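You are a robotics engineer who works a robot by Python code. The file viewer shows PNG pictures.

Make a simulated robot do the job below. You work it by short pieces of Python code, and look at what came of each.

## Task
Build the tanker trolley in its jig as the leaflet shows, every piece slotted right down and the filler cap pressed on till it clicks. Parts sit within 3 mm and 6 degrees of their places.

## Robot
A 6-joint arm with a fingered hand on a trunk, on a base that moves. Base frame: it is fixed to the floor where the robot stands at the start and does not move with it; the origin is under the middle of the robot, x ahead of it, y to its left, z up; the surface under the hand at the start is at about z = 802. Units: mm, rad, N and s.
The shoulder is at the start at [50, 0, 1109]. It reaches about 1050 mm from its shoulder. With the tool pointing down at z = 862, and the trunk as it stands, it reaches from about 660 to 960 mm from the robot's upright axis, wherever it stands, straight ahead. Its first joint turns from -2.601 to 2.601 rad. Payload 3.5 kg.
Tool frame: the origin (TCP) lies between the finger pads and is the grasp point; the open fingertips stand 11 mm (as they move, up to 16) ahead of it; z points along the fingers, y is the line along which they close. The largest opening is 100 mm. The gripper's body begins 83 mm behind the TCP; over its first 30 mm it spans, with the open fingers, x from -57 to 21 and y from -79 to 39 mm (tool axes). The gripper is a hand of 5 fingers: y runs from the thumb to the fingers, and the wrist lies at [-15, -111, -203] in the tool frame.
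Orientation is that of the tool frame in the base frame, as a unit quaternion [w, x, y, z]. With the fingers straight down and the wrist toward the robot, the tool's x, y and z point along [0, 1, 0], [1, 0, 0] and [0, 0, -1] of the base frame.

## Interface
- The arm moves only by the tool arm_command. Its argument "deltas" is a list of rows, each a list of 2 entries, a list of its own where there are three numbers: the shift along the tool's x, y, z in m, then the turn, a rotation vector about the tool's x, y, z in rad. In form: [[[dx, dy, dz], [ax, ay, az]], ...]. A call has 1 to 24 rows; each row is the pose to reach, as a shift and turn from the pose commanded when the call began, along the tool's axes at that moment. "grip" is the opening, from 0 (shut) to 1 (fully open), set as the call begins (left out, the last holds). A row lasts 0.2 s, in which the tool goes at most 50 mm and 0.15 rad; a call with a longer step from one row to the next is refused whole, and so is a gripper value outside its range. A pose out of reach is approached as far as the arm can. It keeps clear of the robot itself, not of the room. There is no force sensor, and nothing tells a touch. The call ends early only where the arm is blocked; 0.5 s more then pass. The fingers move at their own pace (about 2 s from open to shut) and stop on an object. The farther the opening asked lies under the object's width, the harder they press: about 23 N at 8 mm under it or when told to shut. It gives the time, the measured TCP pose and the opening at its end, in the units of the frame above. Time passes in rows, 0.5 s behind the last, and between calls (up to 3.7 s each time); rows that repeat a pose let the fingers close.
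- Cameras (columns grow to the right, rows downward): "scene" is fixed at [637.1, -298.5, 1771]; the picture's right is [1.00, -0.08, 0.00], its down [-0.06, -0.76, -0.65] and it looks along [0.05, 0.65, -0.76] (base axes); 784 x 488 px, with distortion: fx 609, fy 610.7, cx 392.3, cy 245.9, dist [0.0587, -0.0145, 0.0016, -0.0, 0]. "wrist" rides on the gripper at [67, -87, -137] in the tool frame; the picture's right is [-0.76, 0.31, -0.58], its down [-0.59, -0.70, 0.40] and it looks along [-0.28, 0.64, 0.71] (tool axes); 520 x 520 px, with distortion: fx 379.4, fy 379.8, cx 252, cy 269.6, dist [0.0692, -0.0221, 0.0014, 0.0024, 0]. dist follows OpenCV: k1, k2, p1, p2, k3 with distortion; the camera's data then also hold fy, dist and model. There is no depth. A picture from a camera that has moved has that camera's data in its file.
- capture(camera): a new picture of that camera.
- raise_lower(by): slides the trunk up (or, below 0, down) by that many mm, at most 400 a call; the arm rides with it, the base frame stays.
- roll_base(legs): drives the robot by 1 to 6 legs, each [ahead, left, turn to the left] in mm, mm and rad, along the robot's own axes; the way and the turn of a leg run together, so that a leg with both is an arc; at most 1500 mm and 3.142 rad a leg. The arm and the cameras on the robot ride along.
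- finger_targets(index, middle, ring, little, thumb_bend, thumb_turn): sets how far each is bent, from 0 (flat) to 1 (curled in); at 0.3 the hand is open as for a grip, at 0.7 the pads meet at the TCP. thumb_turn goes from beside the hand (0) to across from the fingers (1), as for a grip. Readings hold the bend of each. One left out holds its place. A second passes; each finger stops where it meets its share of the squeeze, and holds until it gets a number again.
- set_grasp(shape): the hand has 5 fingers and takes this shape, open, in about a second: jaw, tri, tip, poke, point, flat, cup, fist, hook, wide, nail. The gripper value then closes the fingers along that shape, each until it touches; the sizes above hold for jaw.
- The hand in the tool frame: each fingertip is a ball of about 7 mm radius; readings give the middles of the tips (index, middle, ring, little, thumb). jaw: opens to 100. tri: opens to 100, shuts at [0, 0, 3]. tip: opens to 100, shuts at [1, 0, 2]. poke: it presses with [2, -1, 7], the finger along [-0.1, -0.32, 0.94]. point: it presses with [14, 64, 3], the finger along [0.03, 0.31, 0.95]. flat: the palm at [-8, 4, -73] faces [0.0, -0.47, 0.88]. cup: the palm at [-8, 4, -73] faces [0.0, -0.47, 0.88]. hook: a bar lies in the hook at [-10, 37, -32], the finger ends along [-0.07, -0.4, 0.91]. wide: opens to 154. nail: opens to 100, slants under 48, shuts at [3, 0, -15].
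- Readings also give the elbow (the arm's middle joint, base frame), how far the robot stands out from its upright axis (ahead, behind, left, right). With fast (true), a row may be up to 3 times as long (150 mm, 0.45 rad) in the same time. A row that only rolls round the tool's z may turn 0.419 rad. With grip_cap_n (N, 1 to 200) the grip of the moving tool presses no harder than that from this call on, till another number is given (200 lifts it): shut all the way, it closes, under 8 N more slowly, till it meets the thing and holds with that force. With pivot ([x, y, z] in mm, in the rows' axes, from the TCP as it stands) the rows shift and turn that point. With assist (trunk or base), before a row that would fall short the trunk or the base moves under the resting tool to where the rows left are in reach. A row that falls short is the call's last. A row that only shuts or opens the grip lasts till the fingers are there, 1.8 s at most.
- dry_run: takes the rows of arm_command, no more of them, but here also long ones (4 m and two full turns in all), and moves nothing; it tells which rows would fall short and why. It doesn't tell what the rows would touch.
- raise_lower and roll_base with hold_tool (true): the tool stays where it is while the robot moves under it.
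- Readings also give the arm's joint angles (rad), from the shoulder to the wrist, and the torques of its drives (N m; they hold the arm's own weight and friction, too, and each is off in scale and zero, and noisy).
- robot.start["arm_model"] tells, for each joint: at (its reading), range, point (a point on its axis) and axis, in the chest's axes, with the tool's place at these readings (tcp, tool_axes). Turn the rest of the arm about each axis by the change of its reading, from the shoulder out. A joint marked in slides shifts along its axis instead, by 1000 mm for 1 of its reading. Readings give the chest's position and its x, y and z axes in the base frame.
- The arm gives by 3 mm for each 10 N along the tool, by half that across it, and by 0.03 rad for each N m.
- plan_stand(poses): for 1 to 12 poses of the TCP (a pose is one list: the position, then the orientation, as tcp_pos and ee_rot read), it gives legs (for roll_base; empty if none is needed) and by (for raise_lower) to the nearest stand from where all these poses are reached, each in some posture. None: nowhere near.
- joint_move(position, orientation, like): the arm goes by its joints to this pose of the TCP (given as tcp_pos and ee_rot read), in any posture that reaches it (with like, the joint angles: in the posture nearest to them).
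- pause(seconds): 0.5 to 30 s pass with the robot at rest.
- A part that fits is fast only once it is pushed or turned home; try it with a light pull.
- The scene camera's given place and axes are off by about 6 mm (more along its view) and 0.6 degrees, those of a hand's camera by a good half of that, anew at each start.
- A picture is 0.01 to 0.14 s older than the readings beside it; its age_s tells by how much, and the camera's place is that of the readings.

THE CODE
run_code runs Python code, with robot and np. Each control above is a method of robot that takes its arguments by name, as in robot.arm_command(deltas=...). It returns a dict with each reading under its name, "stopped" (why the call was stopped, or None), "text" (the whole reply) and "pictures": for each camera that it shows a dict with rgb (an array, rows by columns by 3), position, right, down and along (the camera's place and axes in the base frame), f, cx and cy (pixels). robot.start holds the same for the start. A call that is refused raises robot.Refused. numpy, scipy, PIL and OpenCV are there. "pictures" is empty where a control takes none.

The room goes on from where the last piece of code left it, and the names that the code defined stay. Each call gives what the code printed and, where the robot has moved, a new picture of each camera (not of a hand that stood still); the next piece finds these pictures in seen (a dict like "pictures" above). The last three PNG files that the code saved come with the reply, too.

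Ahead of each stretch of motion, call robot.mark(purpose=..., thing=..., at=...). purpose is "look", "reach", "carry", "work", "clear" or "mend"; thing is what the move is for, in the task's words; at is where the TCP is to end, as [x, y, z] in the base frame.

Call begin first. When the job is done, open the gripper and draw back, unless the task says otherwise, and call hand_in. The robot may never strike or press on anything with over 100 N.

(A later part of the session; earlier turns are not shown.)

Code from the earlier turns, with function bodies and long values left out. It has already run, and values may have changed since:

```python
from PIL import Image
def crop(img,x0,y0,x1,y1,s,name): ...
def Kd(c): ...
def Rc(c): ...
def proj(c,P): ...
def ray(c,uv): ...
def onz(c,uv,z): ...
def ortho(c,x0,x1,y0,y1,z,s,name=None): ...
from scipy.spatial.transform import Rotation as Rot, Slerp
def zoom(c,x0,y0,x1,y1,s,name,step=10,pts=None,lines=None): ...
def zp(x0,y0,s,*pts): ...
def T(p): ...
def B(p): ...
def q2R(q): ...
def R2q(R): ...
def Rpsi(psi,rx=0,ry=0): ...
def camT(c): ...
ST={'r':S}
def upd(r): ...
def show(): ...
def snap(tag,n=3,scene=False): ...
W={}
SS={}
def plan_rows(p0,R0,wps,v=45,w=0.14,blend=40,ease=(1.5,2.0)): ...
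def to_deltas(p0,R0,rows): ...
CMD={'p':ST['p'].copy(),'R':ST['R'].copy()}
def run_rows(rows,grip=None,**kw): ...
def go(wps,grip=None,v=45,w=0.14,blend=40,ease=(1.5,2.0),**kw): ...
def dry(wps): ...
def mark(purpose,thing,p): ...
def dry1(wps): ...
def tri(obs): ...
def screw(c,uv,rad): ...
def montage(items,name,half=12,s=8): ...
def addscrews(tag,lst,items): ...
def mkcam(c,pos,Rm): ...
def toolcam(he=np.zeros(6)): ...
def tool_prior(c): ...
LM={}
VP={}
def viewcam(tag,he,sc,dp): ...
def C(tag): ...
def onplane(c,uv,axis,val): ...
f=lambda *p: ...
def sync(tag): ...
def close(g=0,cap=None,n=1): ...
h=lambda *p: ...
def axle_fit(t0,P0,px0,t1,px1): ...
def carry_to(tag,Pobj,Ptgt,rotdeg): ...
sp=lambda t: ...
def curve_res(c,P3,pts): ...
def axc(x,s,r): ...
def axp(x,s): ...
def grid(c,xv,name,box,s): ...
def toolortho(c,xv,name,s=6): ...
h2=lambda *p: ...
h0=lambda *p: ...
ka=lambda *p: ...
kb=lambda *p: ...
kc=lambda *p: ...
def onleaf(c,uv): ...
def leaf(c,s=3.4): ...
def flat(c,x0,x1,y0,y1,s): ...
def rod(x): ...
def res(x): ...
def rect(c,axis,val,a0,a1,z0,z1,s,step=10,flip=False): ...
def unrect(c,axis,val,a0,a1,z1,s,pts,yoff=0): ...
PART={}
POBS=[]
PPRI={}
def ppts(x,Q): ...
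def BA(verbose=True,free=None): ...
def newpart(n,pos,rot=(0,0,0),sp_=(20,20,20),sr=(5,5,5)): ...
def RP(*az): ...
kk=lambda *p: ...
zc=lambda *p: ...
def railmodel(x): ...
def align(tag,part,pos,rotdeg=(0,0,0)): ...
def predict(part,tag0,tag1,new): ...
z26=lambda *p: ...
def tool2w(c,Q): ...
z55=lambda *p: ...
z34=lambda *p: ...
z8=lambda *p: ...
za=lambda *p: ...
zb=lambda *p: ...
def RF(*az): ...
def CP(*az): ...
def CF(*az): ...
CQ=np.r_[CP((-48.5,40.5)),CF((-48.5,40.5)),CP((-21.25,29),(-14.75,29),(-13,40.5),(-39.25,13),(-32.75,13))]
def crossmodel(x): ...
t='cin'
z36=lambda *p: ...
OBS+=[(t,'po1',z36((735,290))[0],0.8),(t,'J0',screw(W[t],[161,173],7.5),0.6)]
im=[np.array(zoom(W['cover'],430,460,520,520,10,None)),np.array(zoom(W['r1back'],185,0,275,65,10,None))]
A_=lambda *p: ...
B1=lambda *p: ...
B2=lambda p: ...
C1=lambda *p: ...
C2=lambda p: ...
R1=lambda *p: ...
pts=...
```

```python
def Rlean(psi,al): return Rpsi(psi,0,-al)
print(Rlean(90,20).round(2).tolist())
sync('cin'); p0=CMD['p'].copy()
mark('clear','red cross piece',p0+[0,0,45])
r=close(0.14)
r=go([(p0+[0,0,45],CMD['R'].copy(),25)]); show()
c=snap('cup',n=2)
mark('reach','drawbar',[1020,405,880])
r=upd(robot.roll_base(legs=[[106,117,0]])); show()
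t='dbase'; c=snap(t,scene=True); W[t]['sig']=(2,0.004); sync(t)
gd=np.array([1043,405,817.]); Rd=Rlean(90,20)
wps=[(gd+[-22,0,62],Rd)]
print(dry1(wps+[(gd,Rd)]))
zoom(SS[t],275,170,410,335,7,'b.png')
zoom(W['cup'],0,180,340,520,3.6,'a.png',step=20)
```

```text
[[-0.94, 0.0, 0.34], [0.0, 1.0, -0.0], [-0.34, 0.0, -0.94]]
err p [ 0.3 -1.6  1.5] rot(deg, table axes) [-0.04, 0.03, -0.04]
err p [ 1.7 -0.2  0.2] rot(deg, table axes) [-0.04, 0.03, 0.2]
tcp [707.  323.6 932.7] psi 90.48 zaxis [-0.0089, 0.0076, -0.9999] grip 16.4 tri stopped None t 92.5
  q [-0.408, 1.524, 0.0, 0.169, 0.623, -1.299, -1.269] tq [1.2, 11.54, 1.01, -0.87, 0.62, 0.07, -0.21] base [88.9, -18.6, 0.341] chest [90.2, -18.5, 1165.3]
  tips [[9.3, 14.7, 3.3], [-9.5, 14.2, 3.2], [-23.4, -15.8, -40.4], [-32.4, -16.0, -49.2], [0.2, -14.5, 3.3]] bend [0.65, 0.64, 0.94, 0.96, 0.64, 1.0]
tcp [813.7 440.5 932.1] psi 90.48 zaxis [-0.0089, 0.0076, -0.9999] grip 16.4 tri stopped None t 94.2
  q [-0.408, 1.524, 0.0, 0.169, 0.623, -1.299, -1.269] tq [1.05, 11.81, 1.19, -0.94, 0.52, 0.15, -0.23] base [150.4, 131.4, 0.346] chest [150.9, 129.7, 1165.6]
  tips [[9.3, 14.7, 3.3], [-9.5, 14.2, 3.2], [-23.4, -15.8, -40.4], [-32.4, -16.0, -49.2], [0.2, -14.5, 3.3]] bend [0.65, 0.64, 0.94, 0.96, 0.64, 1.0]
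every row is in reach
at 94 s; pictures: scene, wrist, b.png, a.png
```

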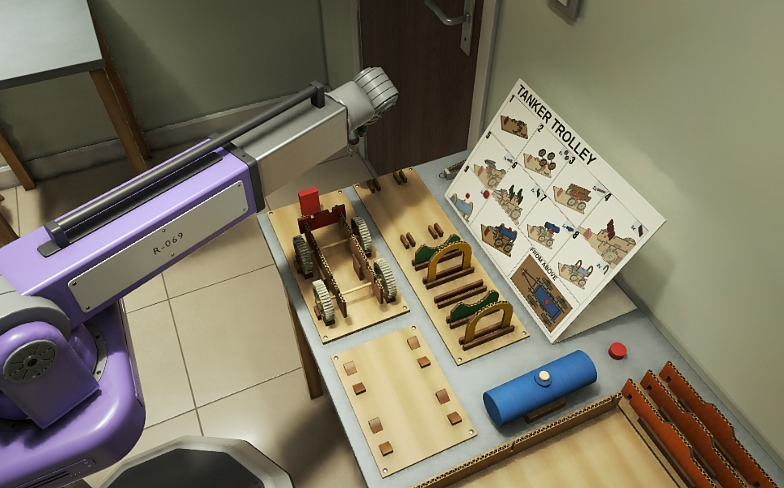

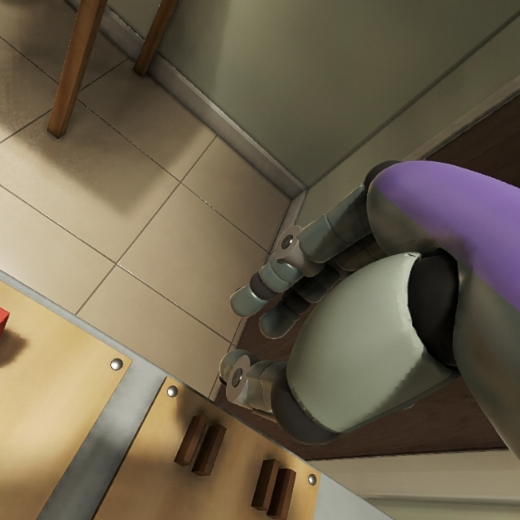

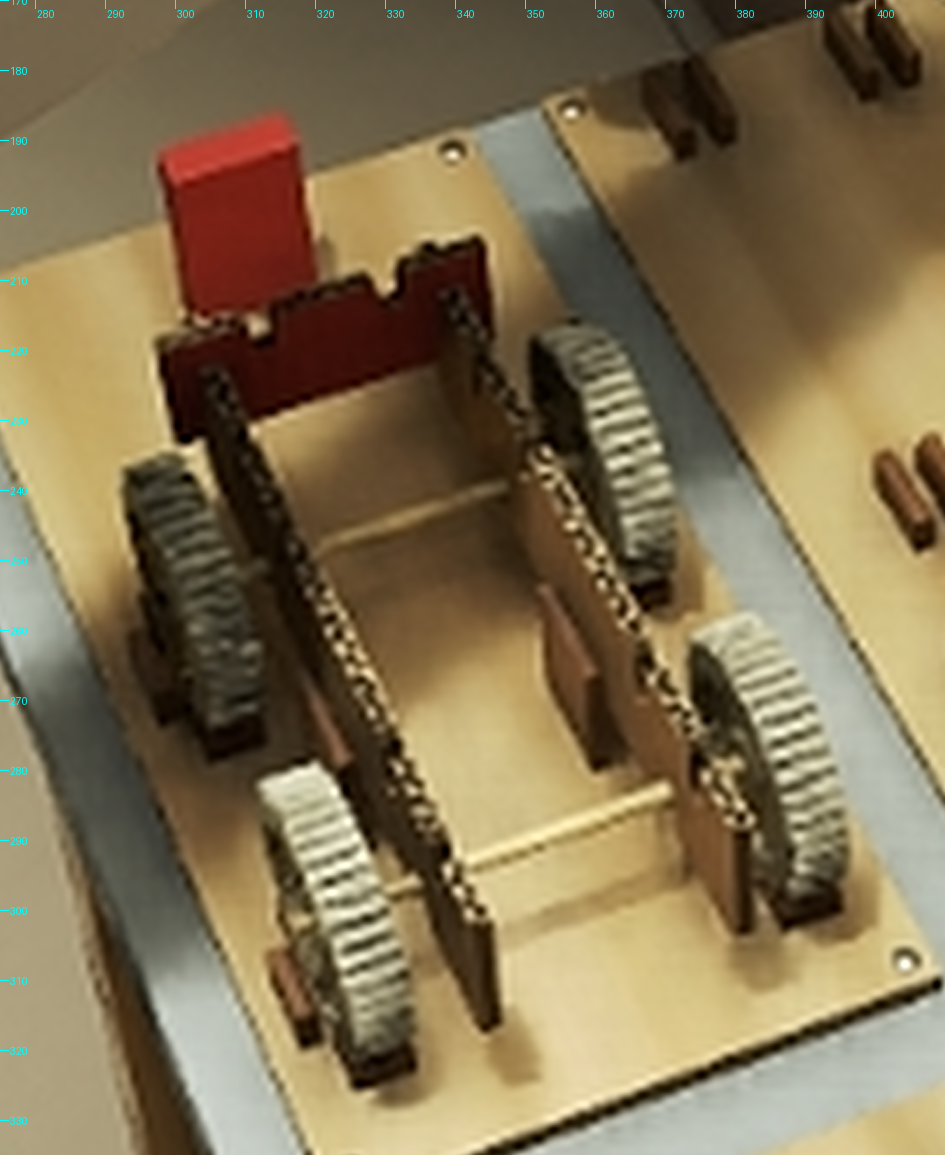

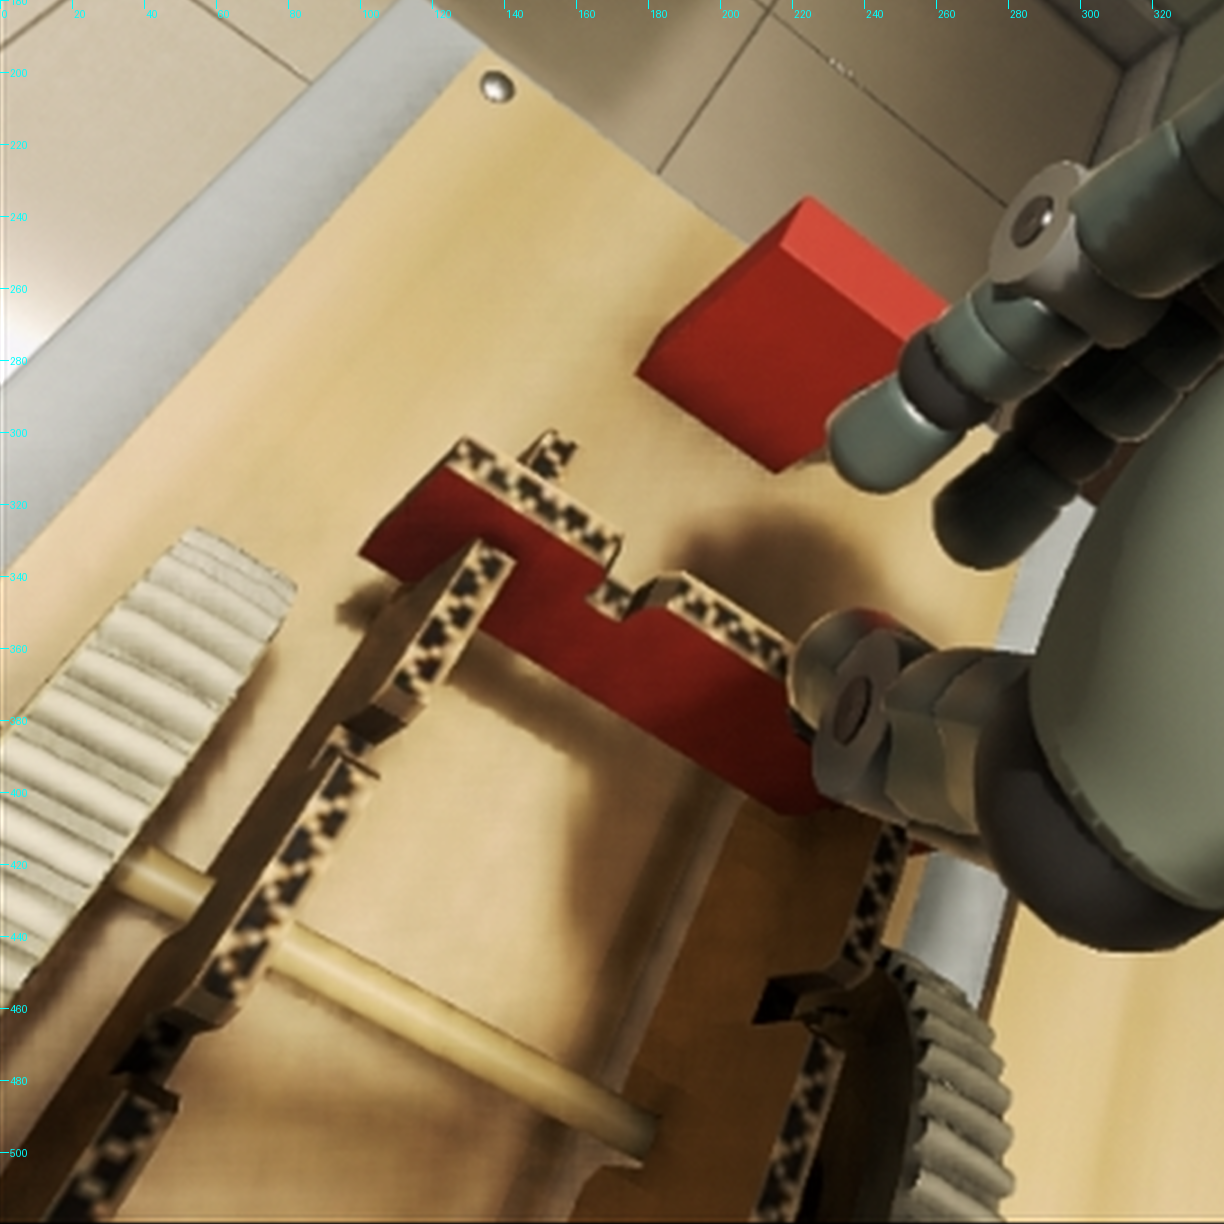

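```python
OBS+=[(t,'J1',screw(W[t],[116.5,364.5],8.5),0.7),(t,'P0',screw(W[t],[172,391],8),0.7),(t,'P1',screw(W[t],[312,480],7.5),0.7)]
BA(free=[t]); sync(t)
gd=np.array([1043,402.5,817.])
pre=gd+[-14,2,42]
mark('reach','drawbar',pre)
r=go([(pre+[-25,5,35],Rd),(pre,Rd,22)],grip=0.46,blend=25); show()
t='dpre'; c=snap(t,scene=True); W[t]['sig']=(1.2,0.002); c=C(t)
DM=np.array([[1026.2,403.7,819.3],[1026.2,385.6,819.3],[1026.2,385.6,803.5],[1138.8,413.8,819.3],[1138.8,375.5,819.3],[1018.1,394.8,809.9],[994.8,341.2,803.5]])
zoom(c,0,0,520,520,2.2,'a.png',step=20,pts=proj(c,np.r_[DM,[LM['P1']]]))
zoom(SS[t],380,60,540,220,6,'b.png')
```

```text
dbase {'P0': [-1.0, -0.2]}
cost 1.6
views {'dbase': [-1.5, -0.6, -0.0]}
err p [ 1.2 -1.  -1.7] rot(deg, table axes) [-0.14, 0.28, -0.19]
tcp [1030.2  403.5  857.3] psi 89.81 zaxis [0.3375, -0.0034, -0.9413] grip 45.3 tri stopped None t 96.4
  q [-0.291, 1.428, 0.0, 0.298, 0.628, -1.005, -1.621] tq [1.06, 14.56, 1.05, -3.22, 0.47, 0.34, -0.21] base [150.3, 131.1, 0.346] chest [151.1, 129.3, 1165.6]
  tips [[9.2, 29.4, 3.3], [-8.7, 29.9, 3.0], [-23.4, -15.8, -40.4], [-32.4, -16.0, -49.2], [0.6, -31.1, 2.5]] bend [0.52, 0.52, 0.94, 0.96, 0.53, 1.0]
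at 96 s; pictures: scene, wrist, a.png, b.png
```

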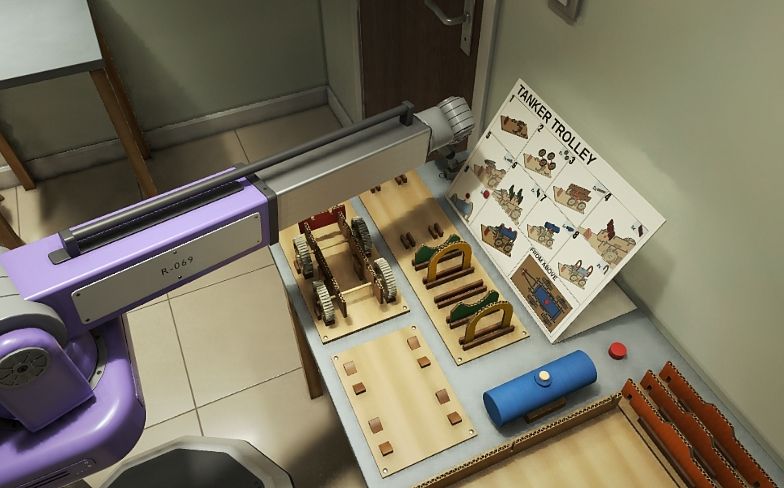

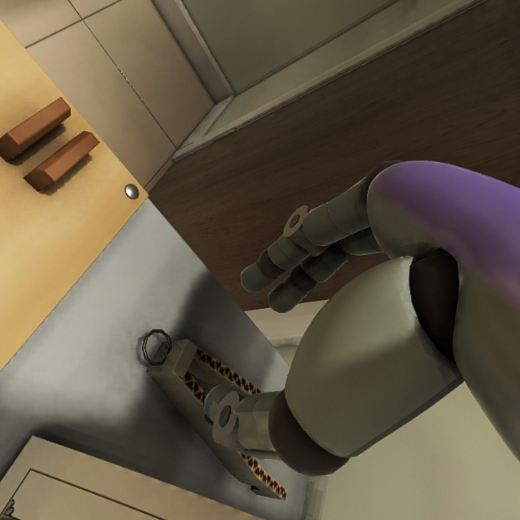

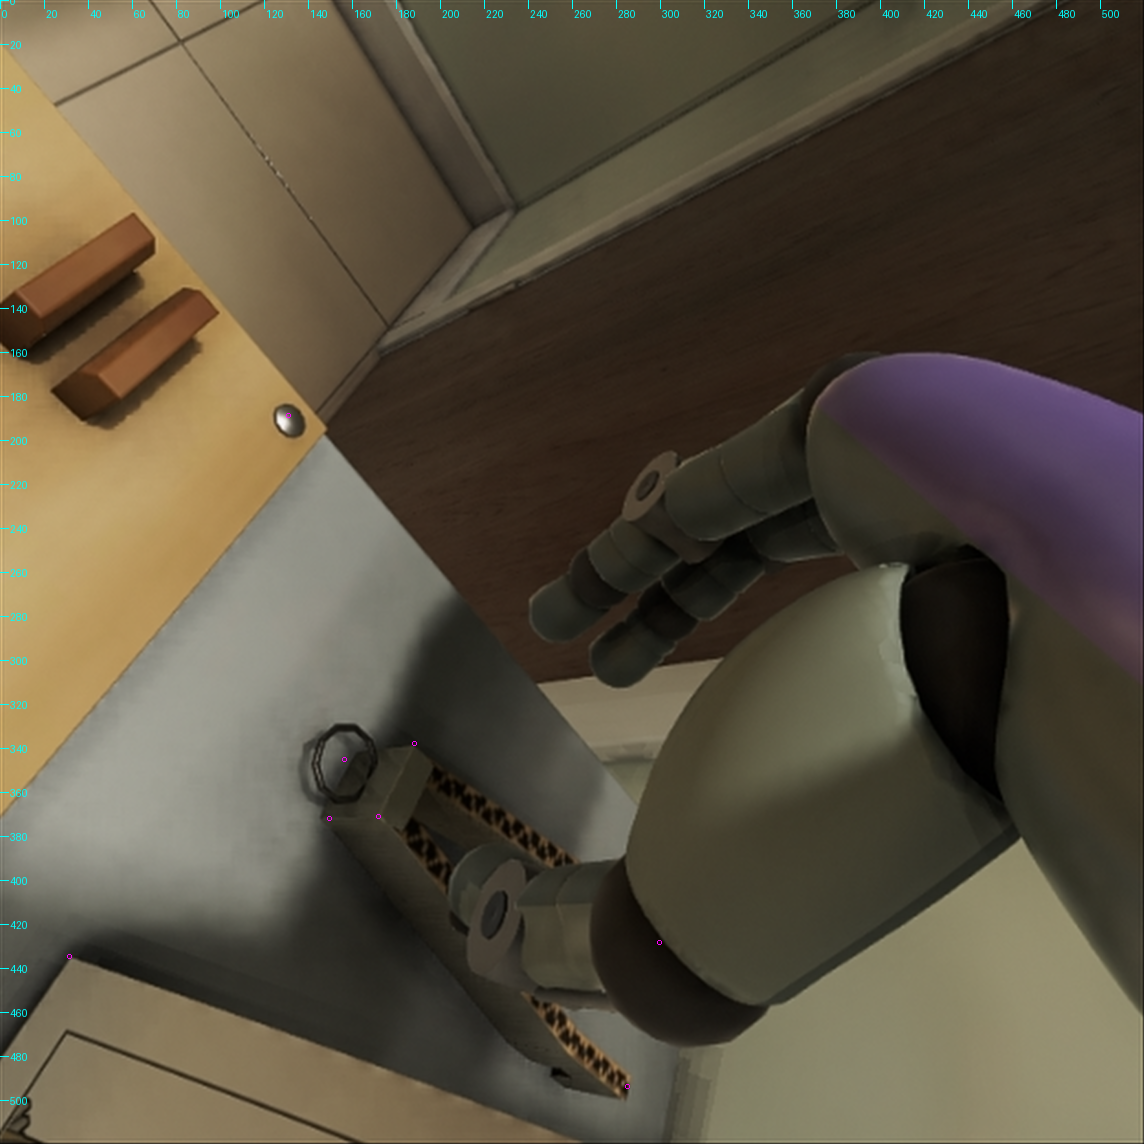

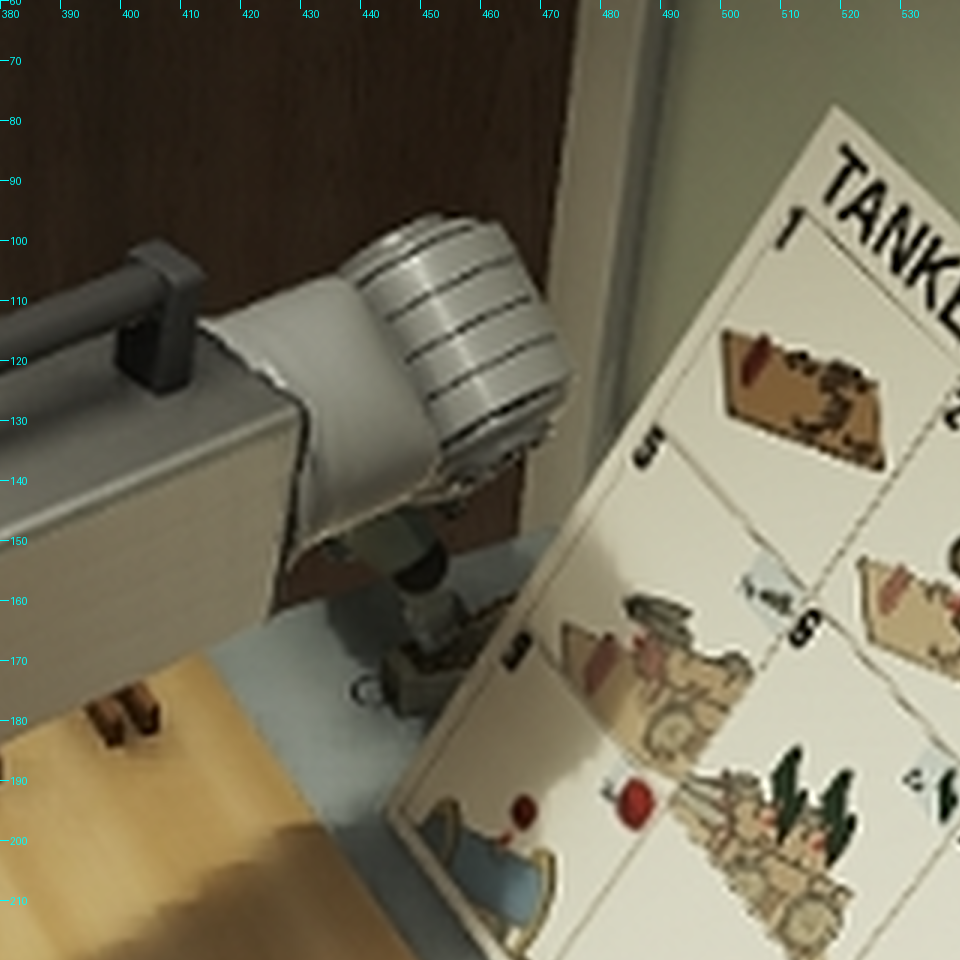

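```python
def bright(c,g=0.6):
    d=dict(c); d['rgb']=(255*(c['rgb']/255.)**g).clip(0,255).astype(np.uint8); return d
# drawbar frame: origin under the nose front's middle, x toward the rear, y left (in the table: +v), z up
DQ=np.array([[0,9.05,15.8],[0,-9.05,15.8],[112.6,19.1,15.8],[112.6,-19.1,15.8],[0,-9.05,0],[-8.1,0,6.4]])
newpart('dtab',[1026.2,394.65,803.5],sp_=(3,3,1),sr=(0.1,0.1,2))
for i,k in enumerate(['nose top L','nose top R','rear L','rear R',None,'ring']):
    if k:
        for a_,b_ in pts[k]: POBS.append((a_,'dtab',DQ[[i]],np.array([b_]),0.7))
OBS+=[(t,'P1',h0((289,420))[0],0.5)]
POBS.append((t,'dtab',DQ[[0,1,3,4,5]],h0((412,746),(380,818),(628,1087),(328,820),(344.5,762.5)),0.8))
BA(free=[t,'dtab']); c=C(t); print(c['tp'])
zoom(bright(c),130,315,300,510,6,'a.png')
Image.fromarray(rect(bright(c),1,372.8,1095,1150,795,830,18,step=5)).save('b.png')
```

```text
cover dtab [0.0, -0.4]
cover dtab [-0.3, 0.3]
cover dtab [-0.0, -0.0]
dpre dtab [1.0, 0.1, -0.9, 0.2, -0.4, 0.1, 0.7, 0.1, -0.2, -0.2]
r1al dtab [0.4, -0.4]
r1al dtab [-0.2, -0.1]
r1al dtab [-0.2, 0.2]
r1al dtab [-0.0, 0.1]
r1back dtab [0.4, -0.9]
r1back dtab [0.0, -0.5]
r1back dtab [0.5, -0.4]
r1back dtab [0.3, -0.1]
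r1over2 dtab [-0.1, 0.1]
r1over2 dtab [-0.1, 0.4]
r1over2 dtab [-0.2, 0.3]
r1pre dtab [-0.2, 0.4]
r1pre dtab [0.1, 0.0]
r1pre dtab [-0.4, 0.4]
r1pre dtab [-0.5, 0.3]
r1pre dtab [0.1, 0.4]
r2pre dtab [-0.0, -0.6]
r2pre dtab [0.5, -0.1]
r2pre dtab [-0.1, 0.0]
r2pre dtab [-0.4, 0.1]
r2pre dtab [0.2, 0.2]
cost 7.4
views {'dpre': [-0.8, 0.1, 0.6]}
dtab [1026.   394.6  803.6] [-0.01, -0.05, 0.01] sd [0.4 0.2 0.3] [0.1, 0.09, 0.13]
[1029.6  404.2  857.6]
at 96 s; pictures: a.png, b.png
```

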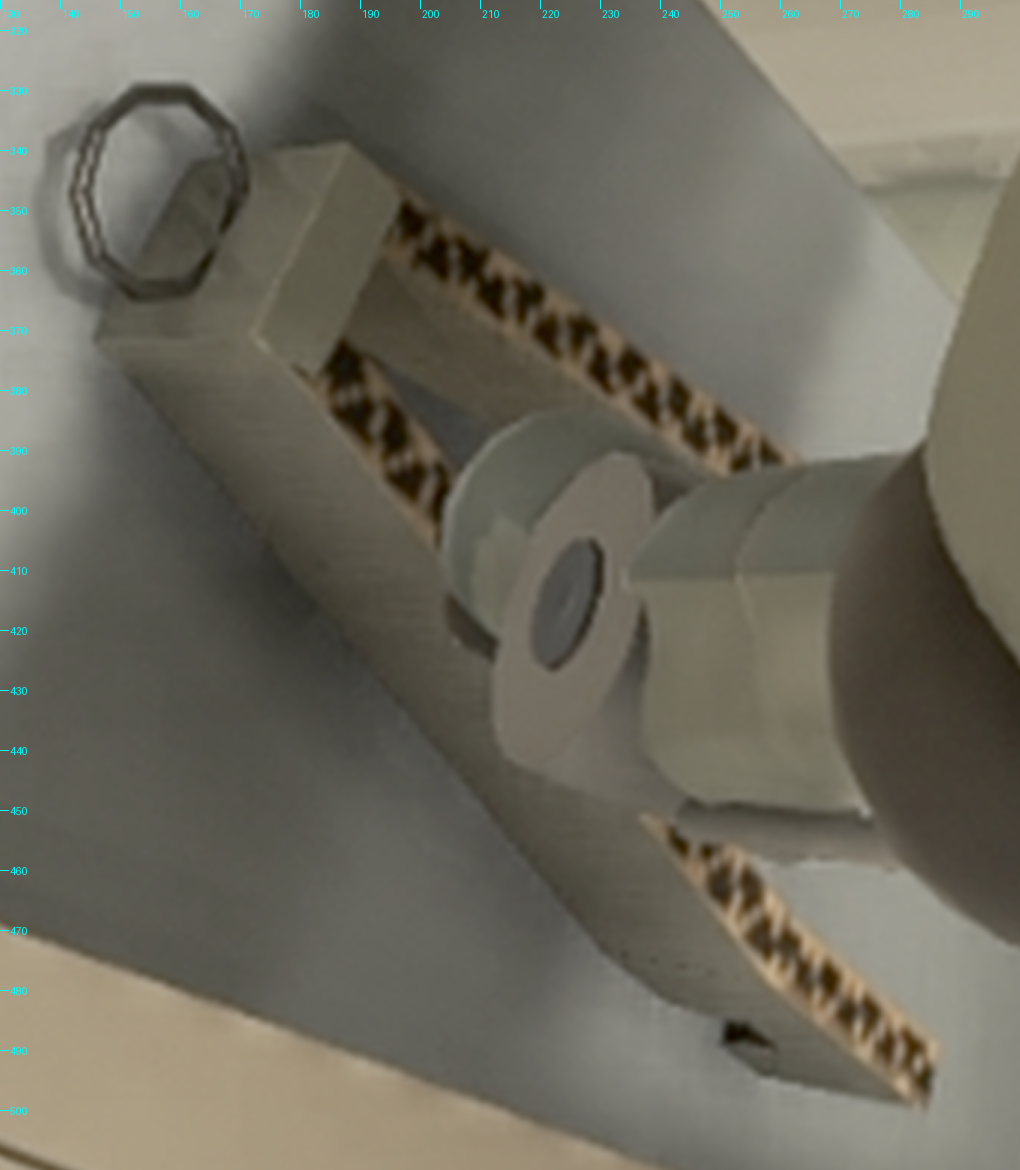

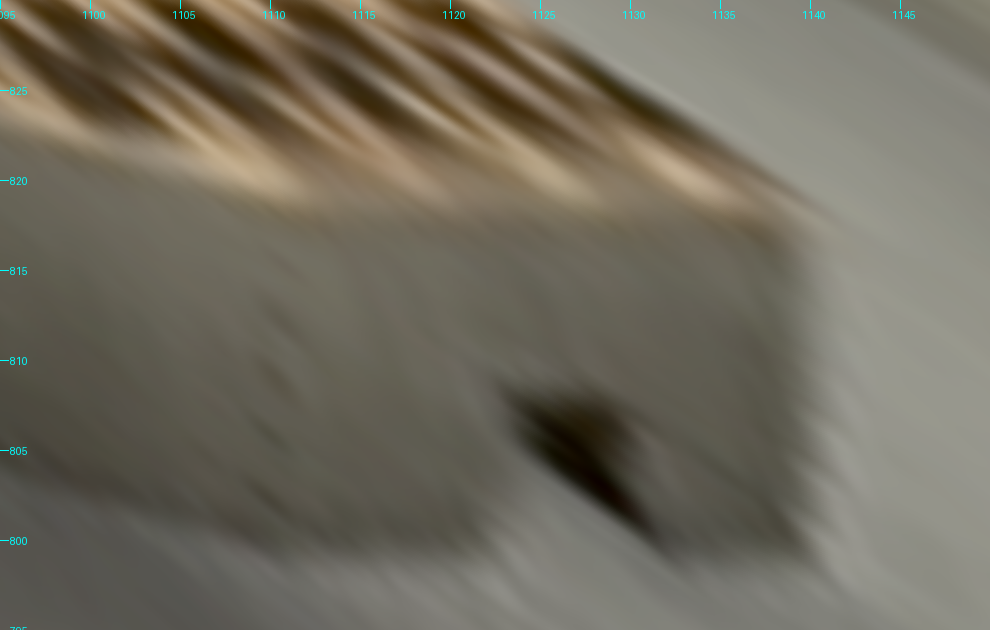

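```python
zz=lambda *p: zp(130,315,6,*p)
print('foot',onplane(c,zz((95,340)),0,1026),onplane(c,zz((95,340)),1,385.55),'top',onplane(c,zz((258,340)),0,1026))
print('foot r1over2',onplane(C('r1over2'),B1((238,349)),0,1026), 'cover',onplane(C('cover'),C1((160,362)),0,1026))
cc=C('cgrip'); P=onz(cc,[[41,212]],809.6)[0]; print('jig corner',P,onplane(cc,[[43,221]],1,P[1]))
P=onz(C('a2grip'),h((341,368)),806.7)[0]; print(P,onplane(C('a2grip'),h((343,378)),0,P[0]))
for z in (815,816): print(z,np.array(ST['r']['fingertips'])[[0,1,4]]@Rd.T+[1043,402.5,z])
```

```text
foot [[1026.   386.3  800. ]] [[1024.8  385.6  801.8]] top [[1026.   385.8  820. ]]
foot r1over2 [[1026.   385.7  800.8]] cover [[1026.   386.1  800.2]]
jig corner [791.   91.6 809.6] [[793.   91.6 804.2]]
[816.6 -45.6 806.7] [[816.6 -47.4 803.8]]
815 [[1035.5  431.9  808.8]
 [1052.2  432.4  815.2]
 [1043.3  371.4  812.4]]
816 [[1035.5  431.9  809.8]
 [1052.2  432.4  816.2]
 [1043.3  371.4  813.4]]
at 96 s; pictures: none, as the robot has not moved
```

```python
sync('dpre')
gd=np.array([1043,402.0,815.7])
mark('reach','drawbar',gd)
r=go([(gd+[-5,0,15],Rd,14),(gd,Rd,9)],blend=10); show()
c=snap('ddown',n=2)
zoom(bright(c),100,250,400,520,4,'a.png',step=20)
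```

```text
err p [-1.  -0.4 -0.1] rot(deg, table axes) [0.08, -0.47, -0.13]
tcp [1042.   401.6  815.6] psi 89.87 zaxis [0.3497, 0.0004, -0.9369] grip 45.3 tri stopped None t 98.0
  q [-0.284, 1.377, 0.0, 0.318, 0.656, -0.958, -1.674] tq [0.95, 14.58, 1.07, -4.26, 0.45, 0.27, -0.23] base [150.3, 131.1, 0.346] chest [151.2, 129.3, 1165.6]
  tips [[9.2, 29.4, 3.3], [-8.7, 29.9, 3.0], [-23.4, -15.8, -40.4], [-32.4, -16.0, -49.2], [0.6, -31.1, 2.5]] bend [0.52, 0.52, 0.94, 0.96, 0.53, 1.0]
at 98 s; pictures: scene, wrist, a.png
```

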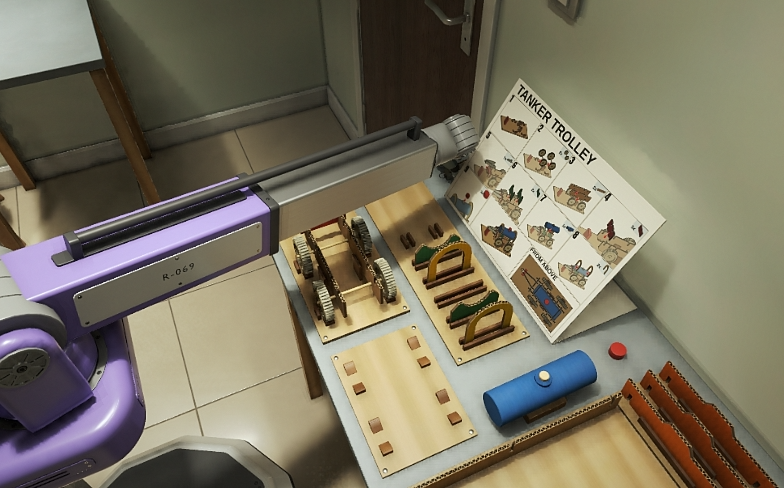

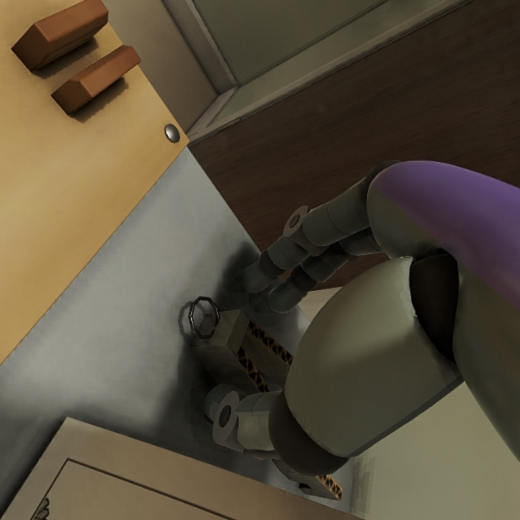

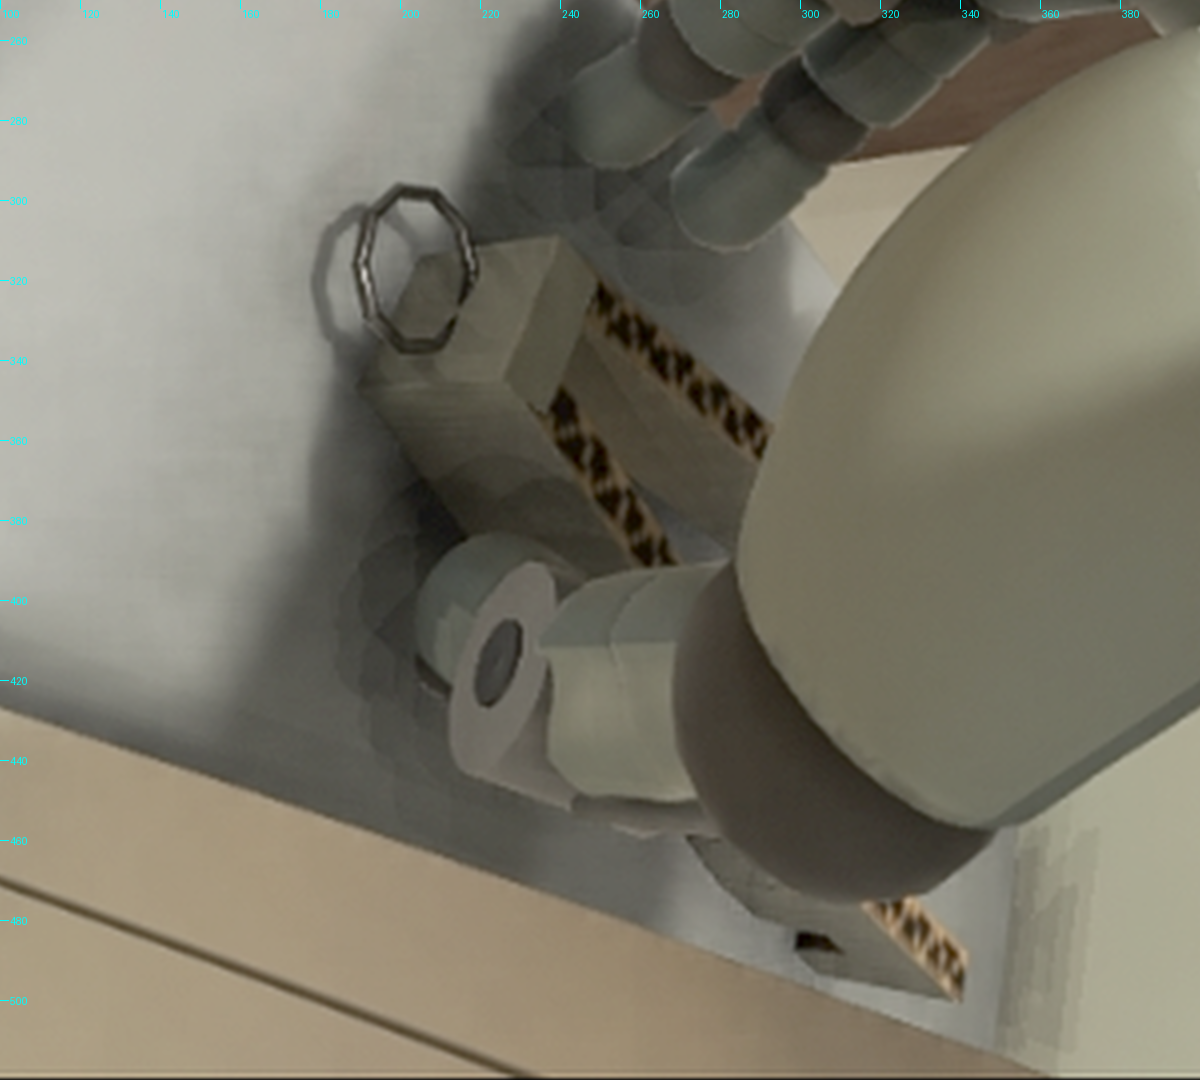

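```python
r=close(0,14,n=6); show()
t='dgrip'; c=snap(t,n=3)
zoom(bright(c),100,250,400,520,4,'a.png',step=20)
```

```text
err p [-1.  -0.4  0.1] rot(deg, table axes) [0.08, -0.47, -0.13]
tcp [1042.   401.6  815.8] psi 89.87 zaxis [0.3497, 0.0004, -0.9369] grip 19.2 tri stopped None t 100.7
  q [-0.284, 1.377, 0.0, 0.316, 0.656, -0.958, -1.674] tq [1.3, 14.13, 1.25, -3.93, 0.48, 0.22, -0.2] base [150.3, 131.1, 0.346] chest [151.2, 129.3, 1165.6]
  tips [[9.2, 16.2, 3.2], [-9.1, 16.8, 3.6], [-23.1, -19.9, -52.6], [-31.4, -16.0, -61.8], [-0.6, -15.9, 2.9]] bend [0.64, 0.62, 1.0, 1.0, 0.64, 1.0]
at 101 s; pictures: scene, wrist, a.png
```

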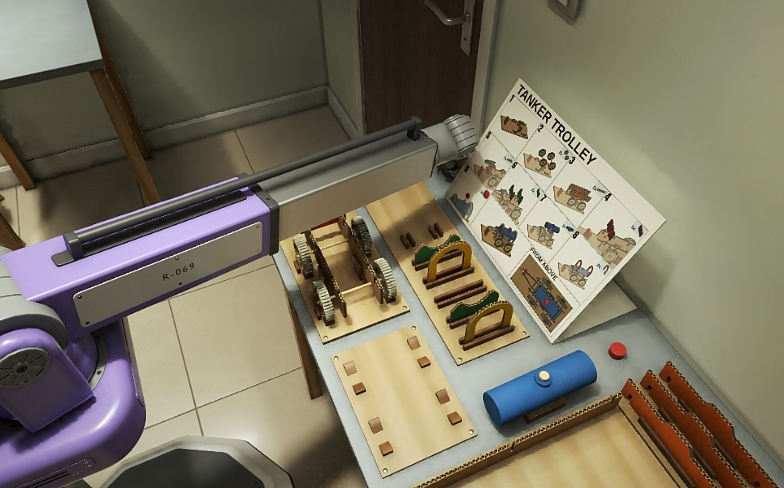

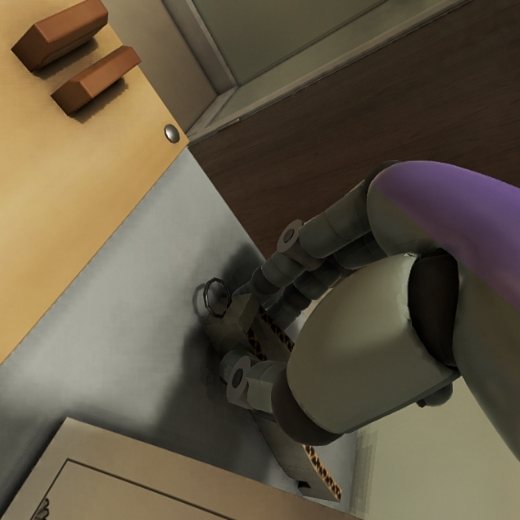

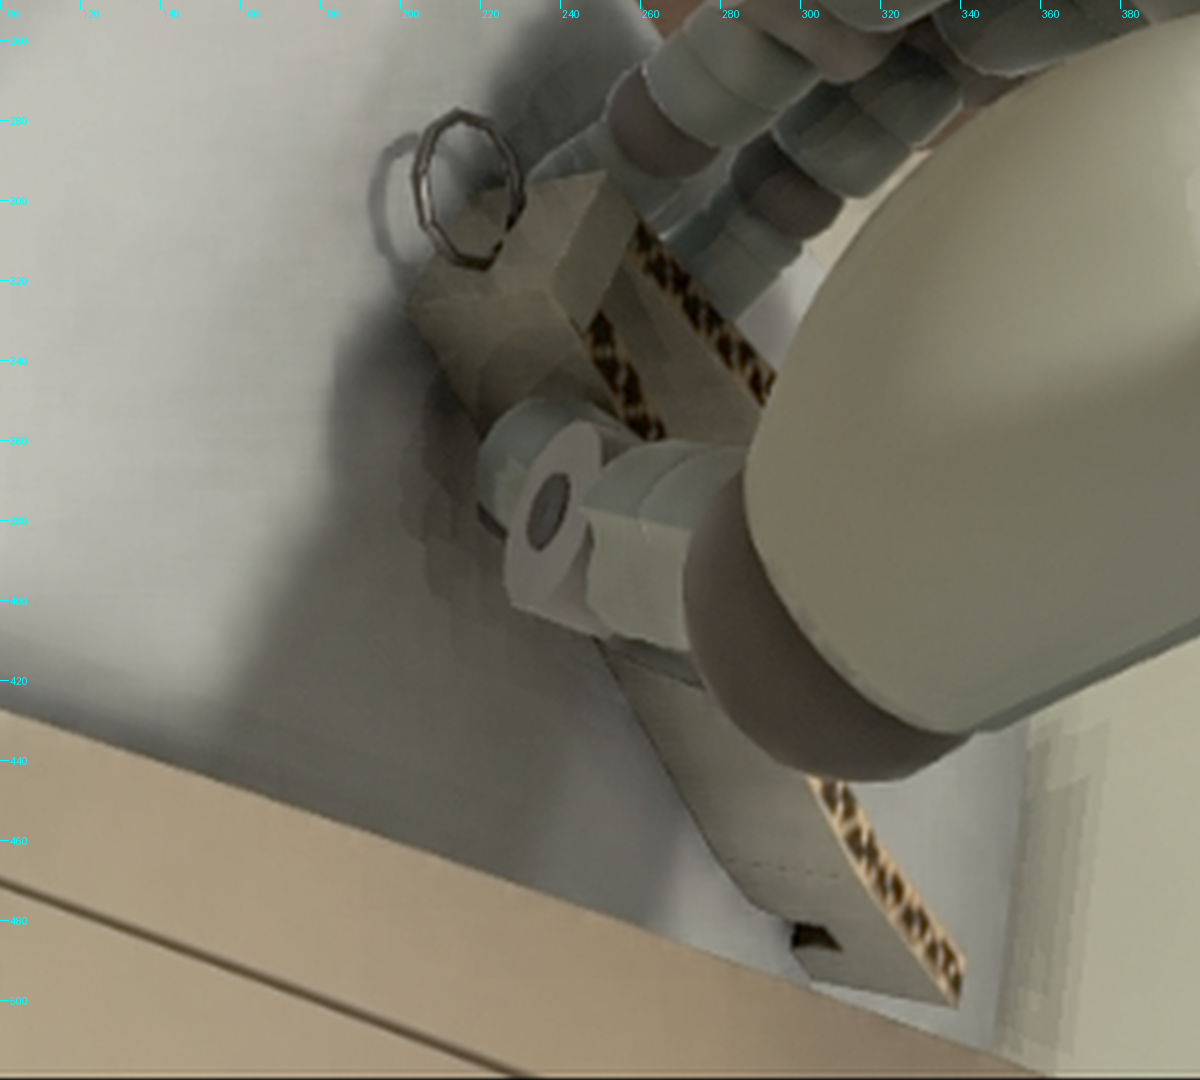

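```python
t='dgrip'; z4=lambda *p: zp(100,250,4,*p)
OBS+=[(t,'P1',screw(W[t],[172,133],11),0.7),('ddown','P1',screw(W['ddown'],[172,133],11),0.7)]
DQ=np.array([[0,9.05,15.8],[0,-9.05,15.8],[112.6,19.1,15.8],[112.6,-19.1,15.8],[0,-9.05,-3.3],[-8.1,0,6.4],[112.6,-21.7,15.8],[112.6,-21.7,-3.3]])
POBS.append(('ddown','dtab',DQ[[0,1,3,4,5,6]],z4((558,235),(501,380),(966,975),(356,384),(416,268),(960,1002)),0.7))
BA(free=['ddown']); VP[t]=np.zeros(6); W[t]['prior']=(C('ddown')['tp'],C('ddown')['tR']); W[t]['sig']=(0.3,0.001)
newpart('dg',[1026,403,803.6],sp_=(5,5,0.7),sr=(2,0.5,10))
POBS.append((t,'dg',DQ[[0,1,3,4,5,6]],z4((604,173),(548,289),(964,983),(405,307),(469,189),(958,1007)),0.7))
BA(free=[t,'dg'])
def dtarget(dz): 
    R=Rot.from_euler('z',-90.25,degrees=True).as_matrix(); return np.array([704.9,322.8,895.2-15.8+dz])-R@[100.3,0,0]
sync(t); p0=CMD['p'].copy()
p,R=align(t,'dg',dtarget(32),(0,0,-90.25)); print(p,R.round(2).tolist())
wps=[(p0+[-4,1,14],CMD['R'].copy(),10),(p0+[-30,8,60],CMD['R'].copy(),30),(np.array([900,415,930]),CMD['R'].copy()),(p+[8,0,14],R),(p,R,15)]
print(dry1(wps))
mark('carry','drawbar',p)
r=go(wps,blend=25); show()
t='dover'; c=snap(t,scene=True); W[t]['sig']=(1.2,0.002); c=C(t)
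predict('dg','dgrip',t,'dh')
zoom(bright(c,0.8),0,80,520,520,2.6,'a.png',step=20,pts=np.r_[proj(c,ppts(PART['dh'],DQ)),proj(c,[LM[n] for n in ('J0','J1','po1','P0','P1')]),proj(c,ppts(PART['cj'],CQ))])
zoom(SS[t],275,150,380,260,9,'b.png')
```

```text
ddown {'P1': [0.2, -0.8]}
ddown dtab [0.8, 0.2, -0.3, 0.8, -1.0, -0.1, 0.6, 2.5, -0.1, -0.6, -0.2, -1.1]
cost 10.6
views {'ddown': [0.7, 0.5, 0.2]}
dgrip dg [0.5, -0.5, -0.6, 0.3, -0.4, 0.2, 0.2, 1.0, 0.0, -0.8, 0.3, -0.2]
cost 4.5
views {'dgrip': [-0.1, 0.1, 0.2]}
dg [1027.8  405.9  803.5] [-1.92, -0.11, -6.7] sd [0.6 0.6 0.6] [1.08, 0.31, 0.28]
[703.3 407.3 924.1] [[-0.09, 0.99, 0.07], [0.93, 0.11, -0.34], [-0.35, 0.04, -0.94]]
every row is in reach
err p [-0.1 -1.5  1.3] rot(deg, table axes) [-0.25, 0.23, 0.4]
tcp [703.3 405.9 925.4] psi 6.70 zaxis [0.07, -0.3459, -0.9357] grip 17.1 tri stopped None t 105.1
  q [-0.831, 1.478, 0.0, 0.033, -0.726, -1.208, 0.77] tq [1.47, 9.98, 1.21, -1.78, -0.74, 0.13, -0.27] base [150.3, 131.1, 0.346] chest [150.9, 128.4, 1165.0]
  tips [[8.8, 16.1, 2.7], [-8.0, 16.5, 3.3], [-23.3, -19.8, -55.3], [-32.1, -17.2, -62.6], [-0.3, -16.1, 3.4]] bend [0.63, 0.62, 1.0, 1.0, 0.64, 1.0]
at 105 s; pictures: scene, wrist, a.png, b.png
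```

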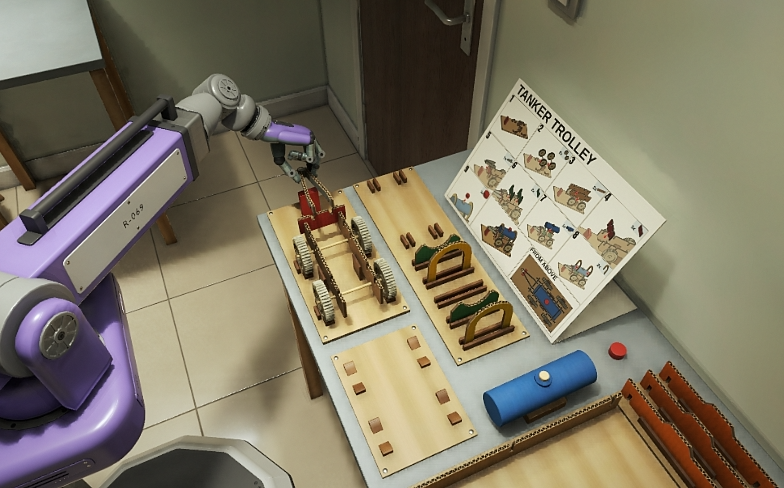

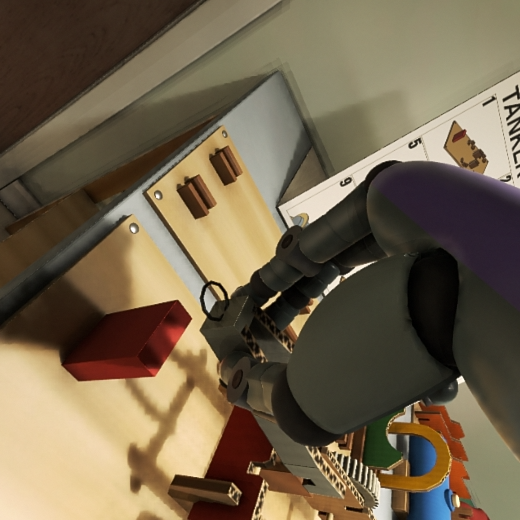

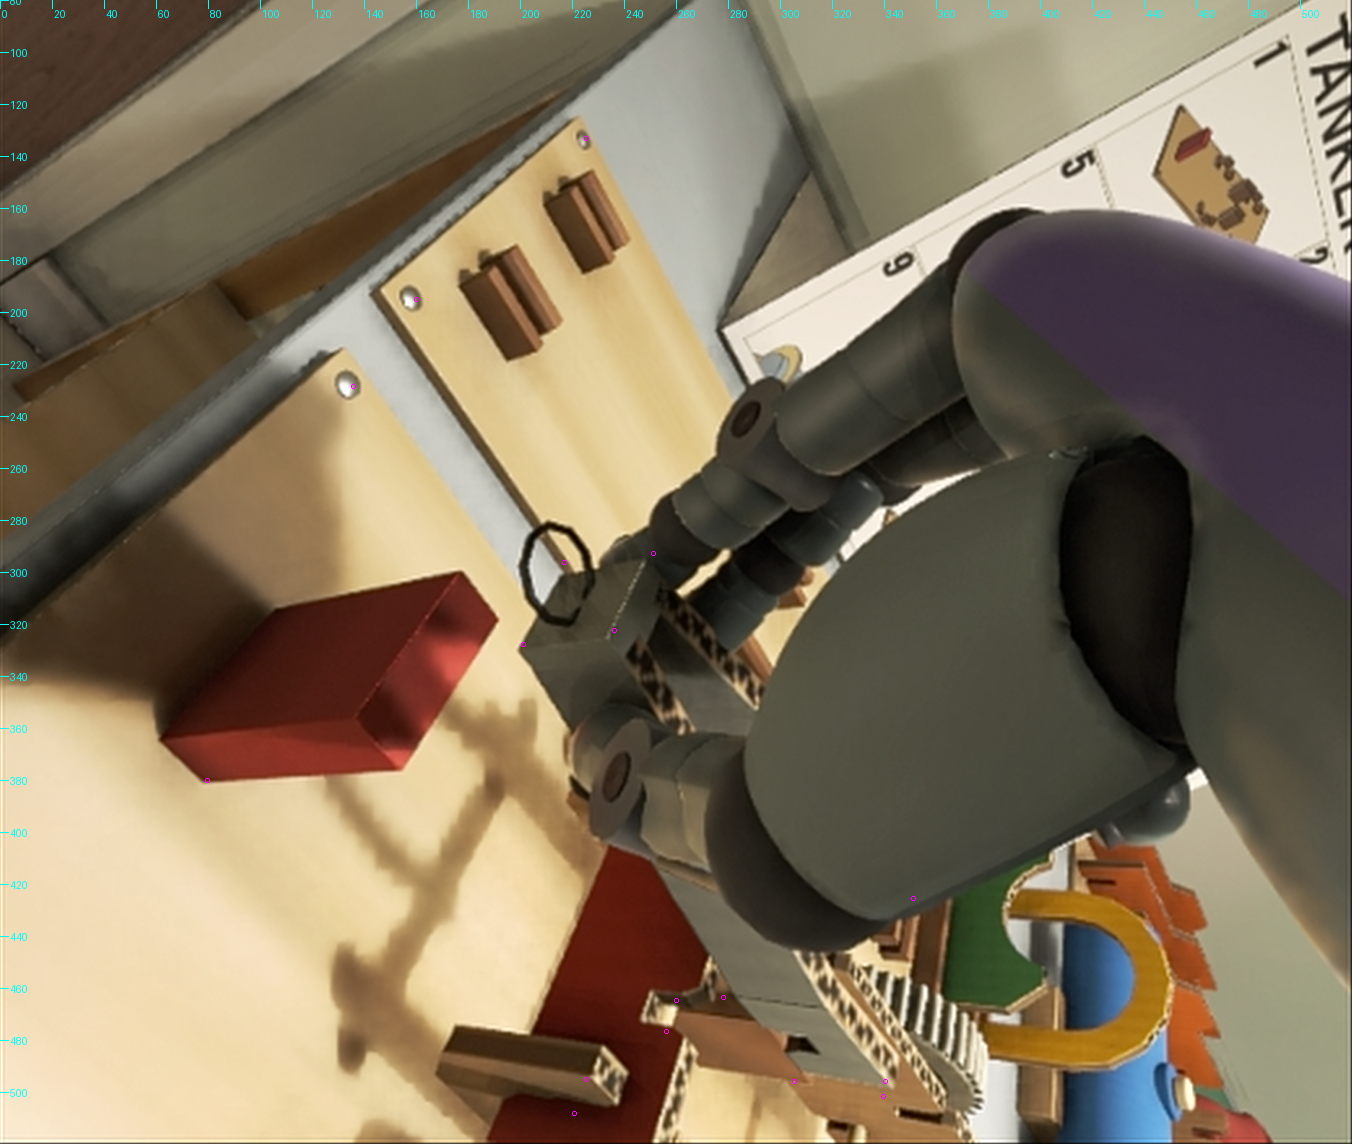

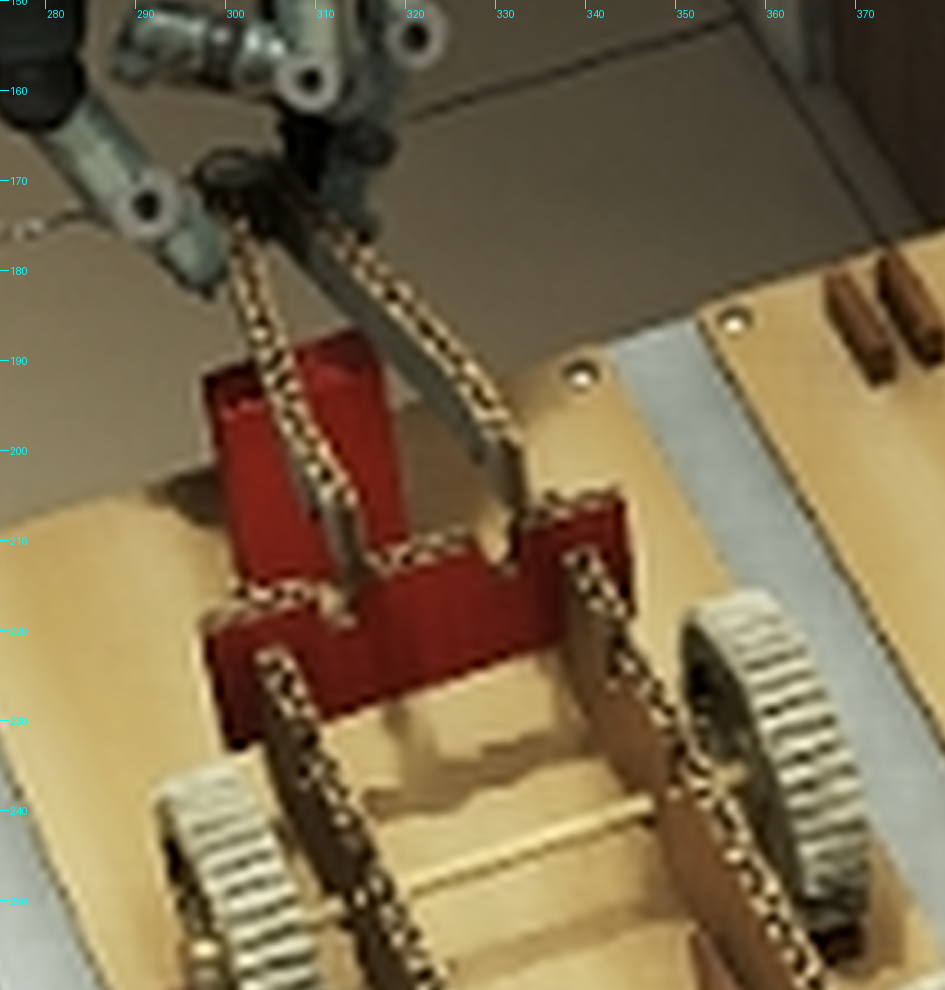

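```python
zoom(bright(c,0.8),160,410,360,520,7,'a.png')
zoom(bright(c,0.7),180,265,310,375,8,'b.png')
s_=sp(t); zoom(s_,290,160,350,235,15,'c.png',pts=np.r_[proj(s_,ppts(PART['dh'],DQ[:4])),proj(s_,ppts(PART['cj'],CP((-48.5,40.5),(48.5,40.5),(-48.5,0),(48.5,0),(-18,29),(18,29))))])
```

```text
at 105 s; pictures: a.png, b.png, c.png
```

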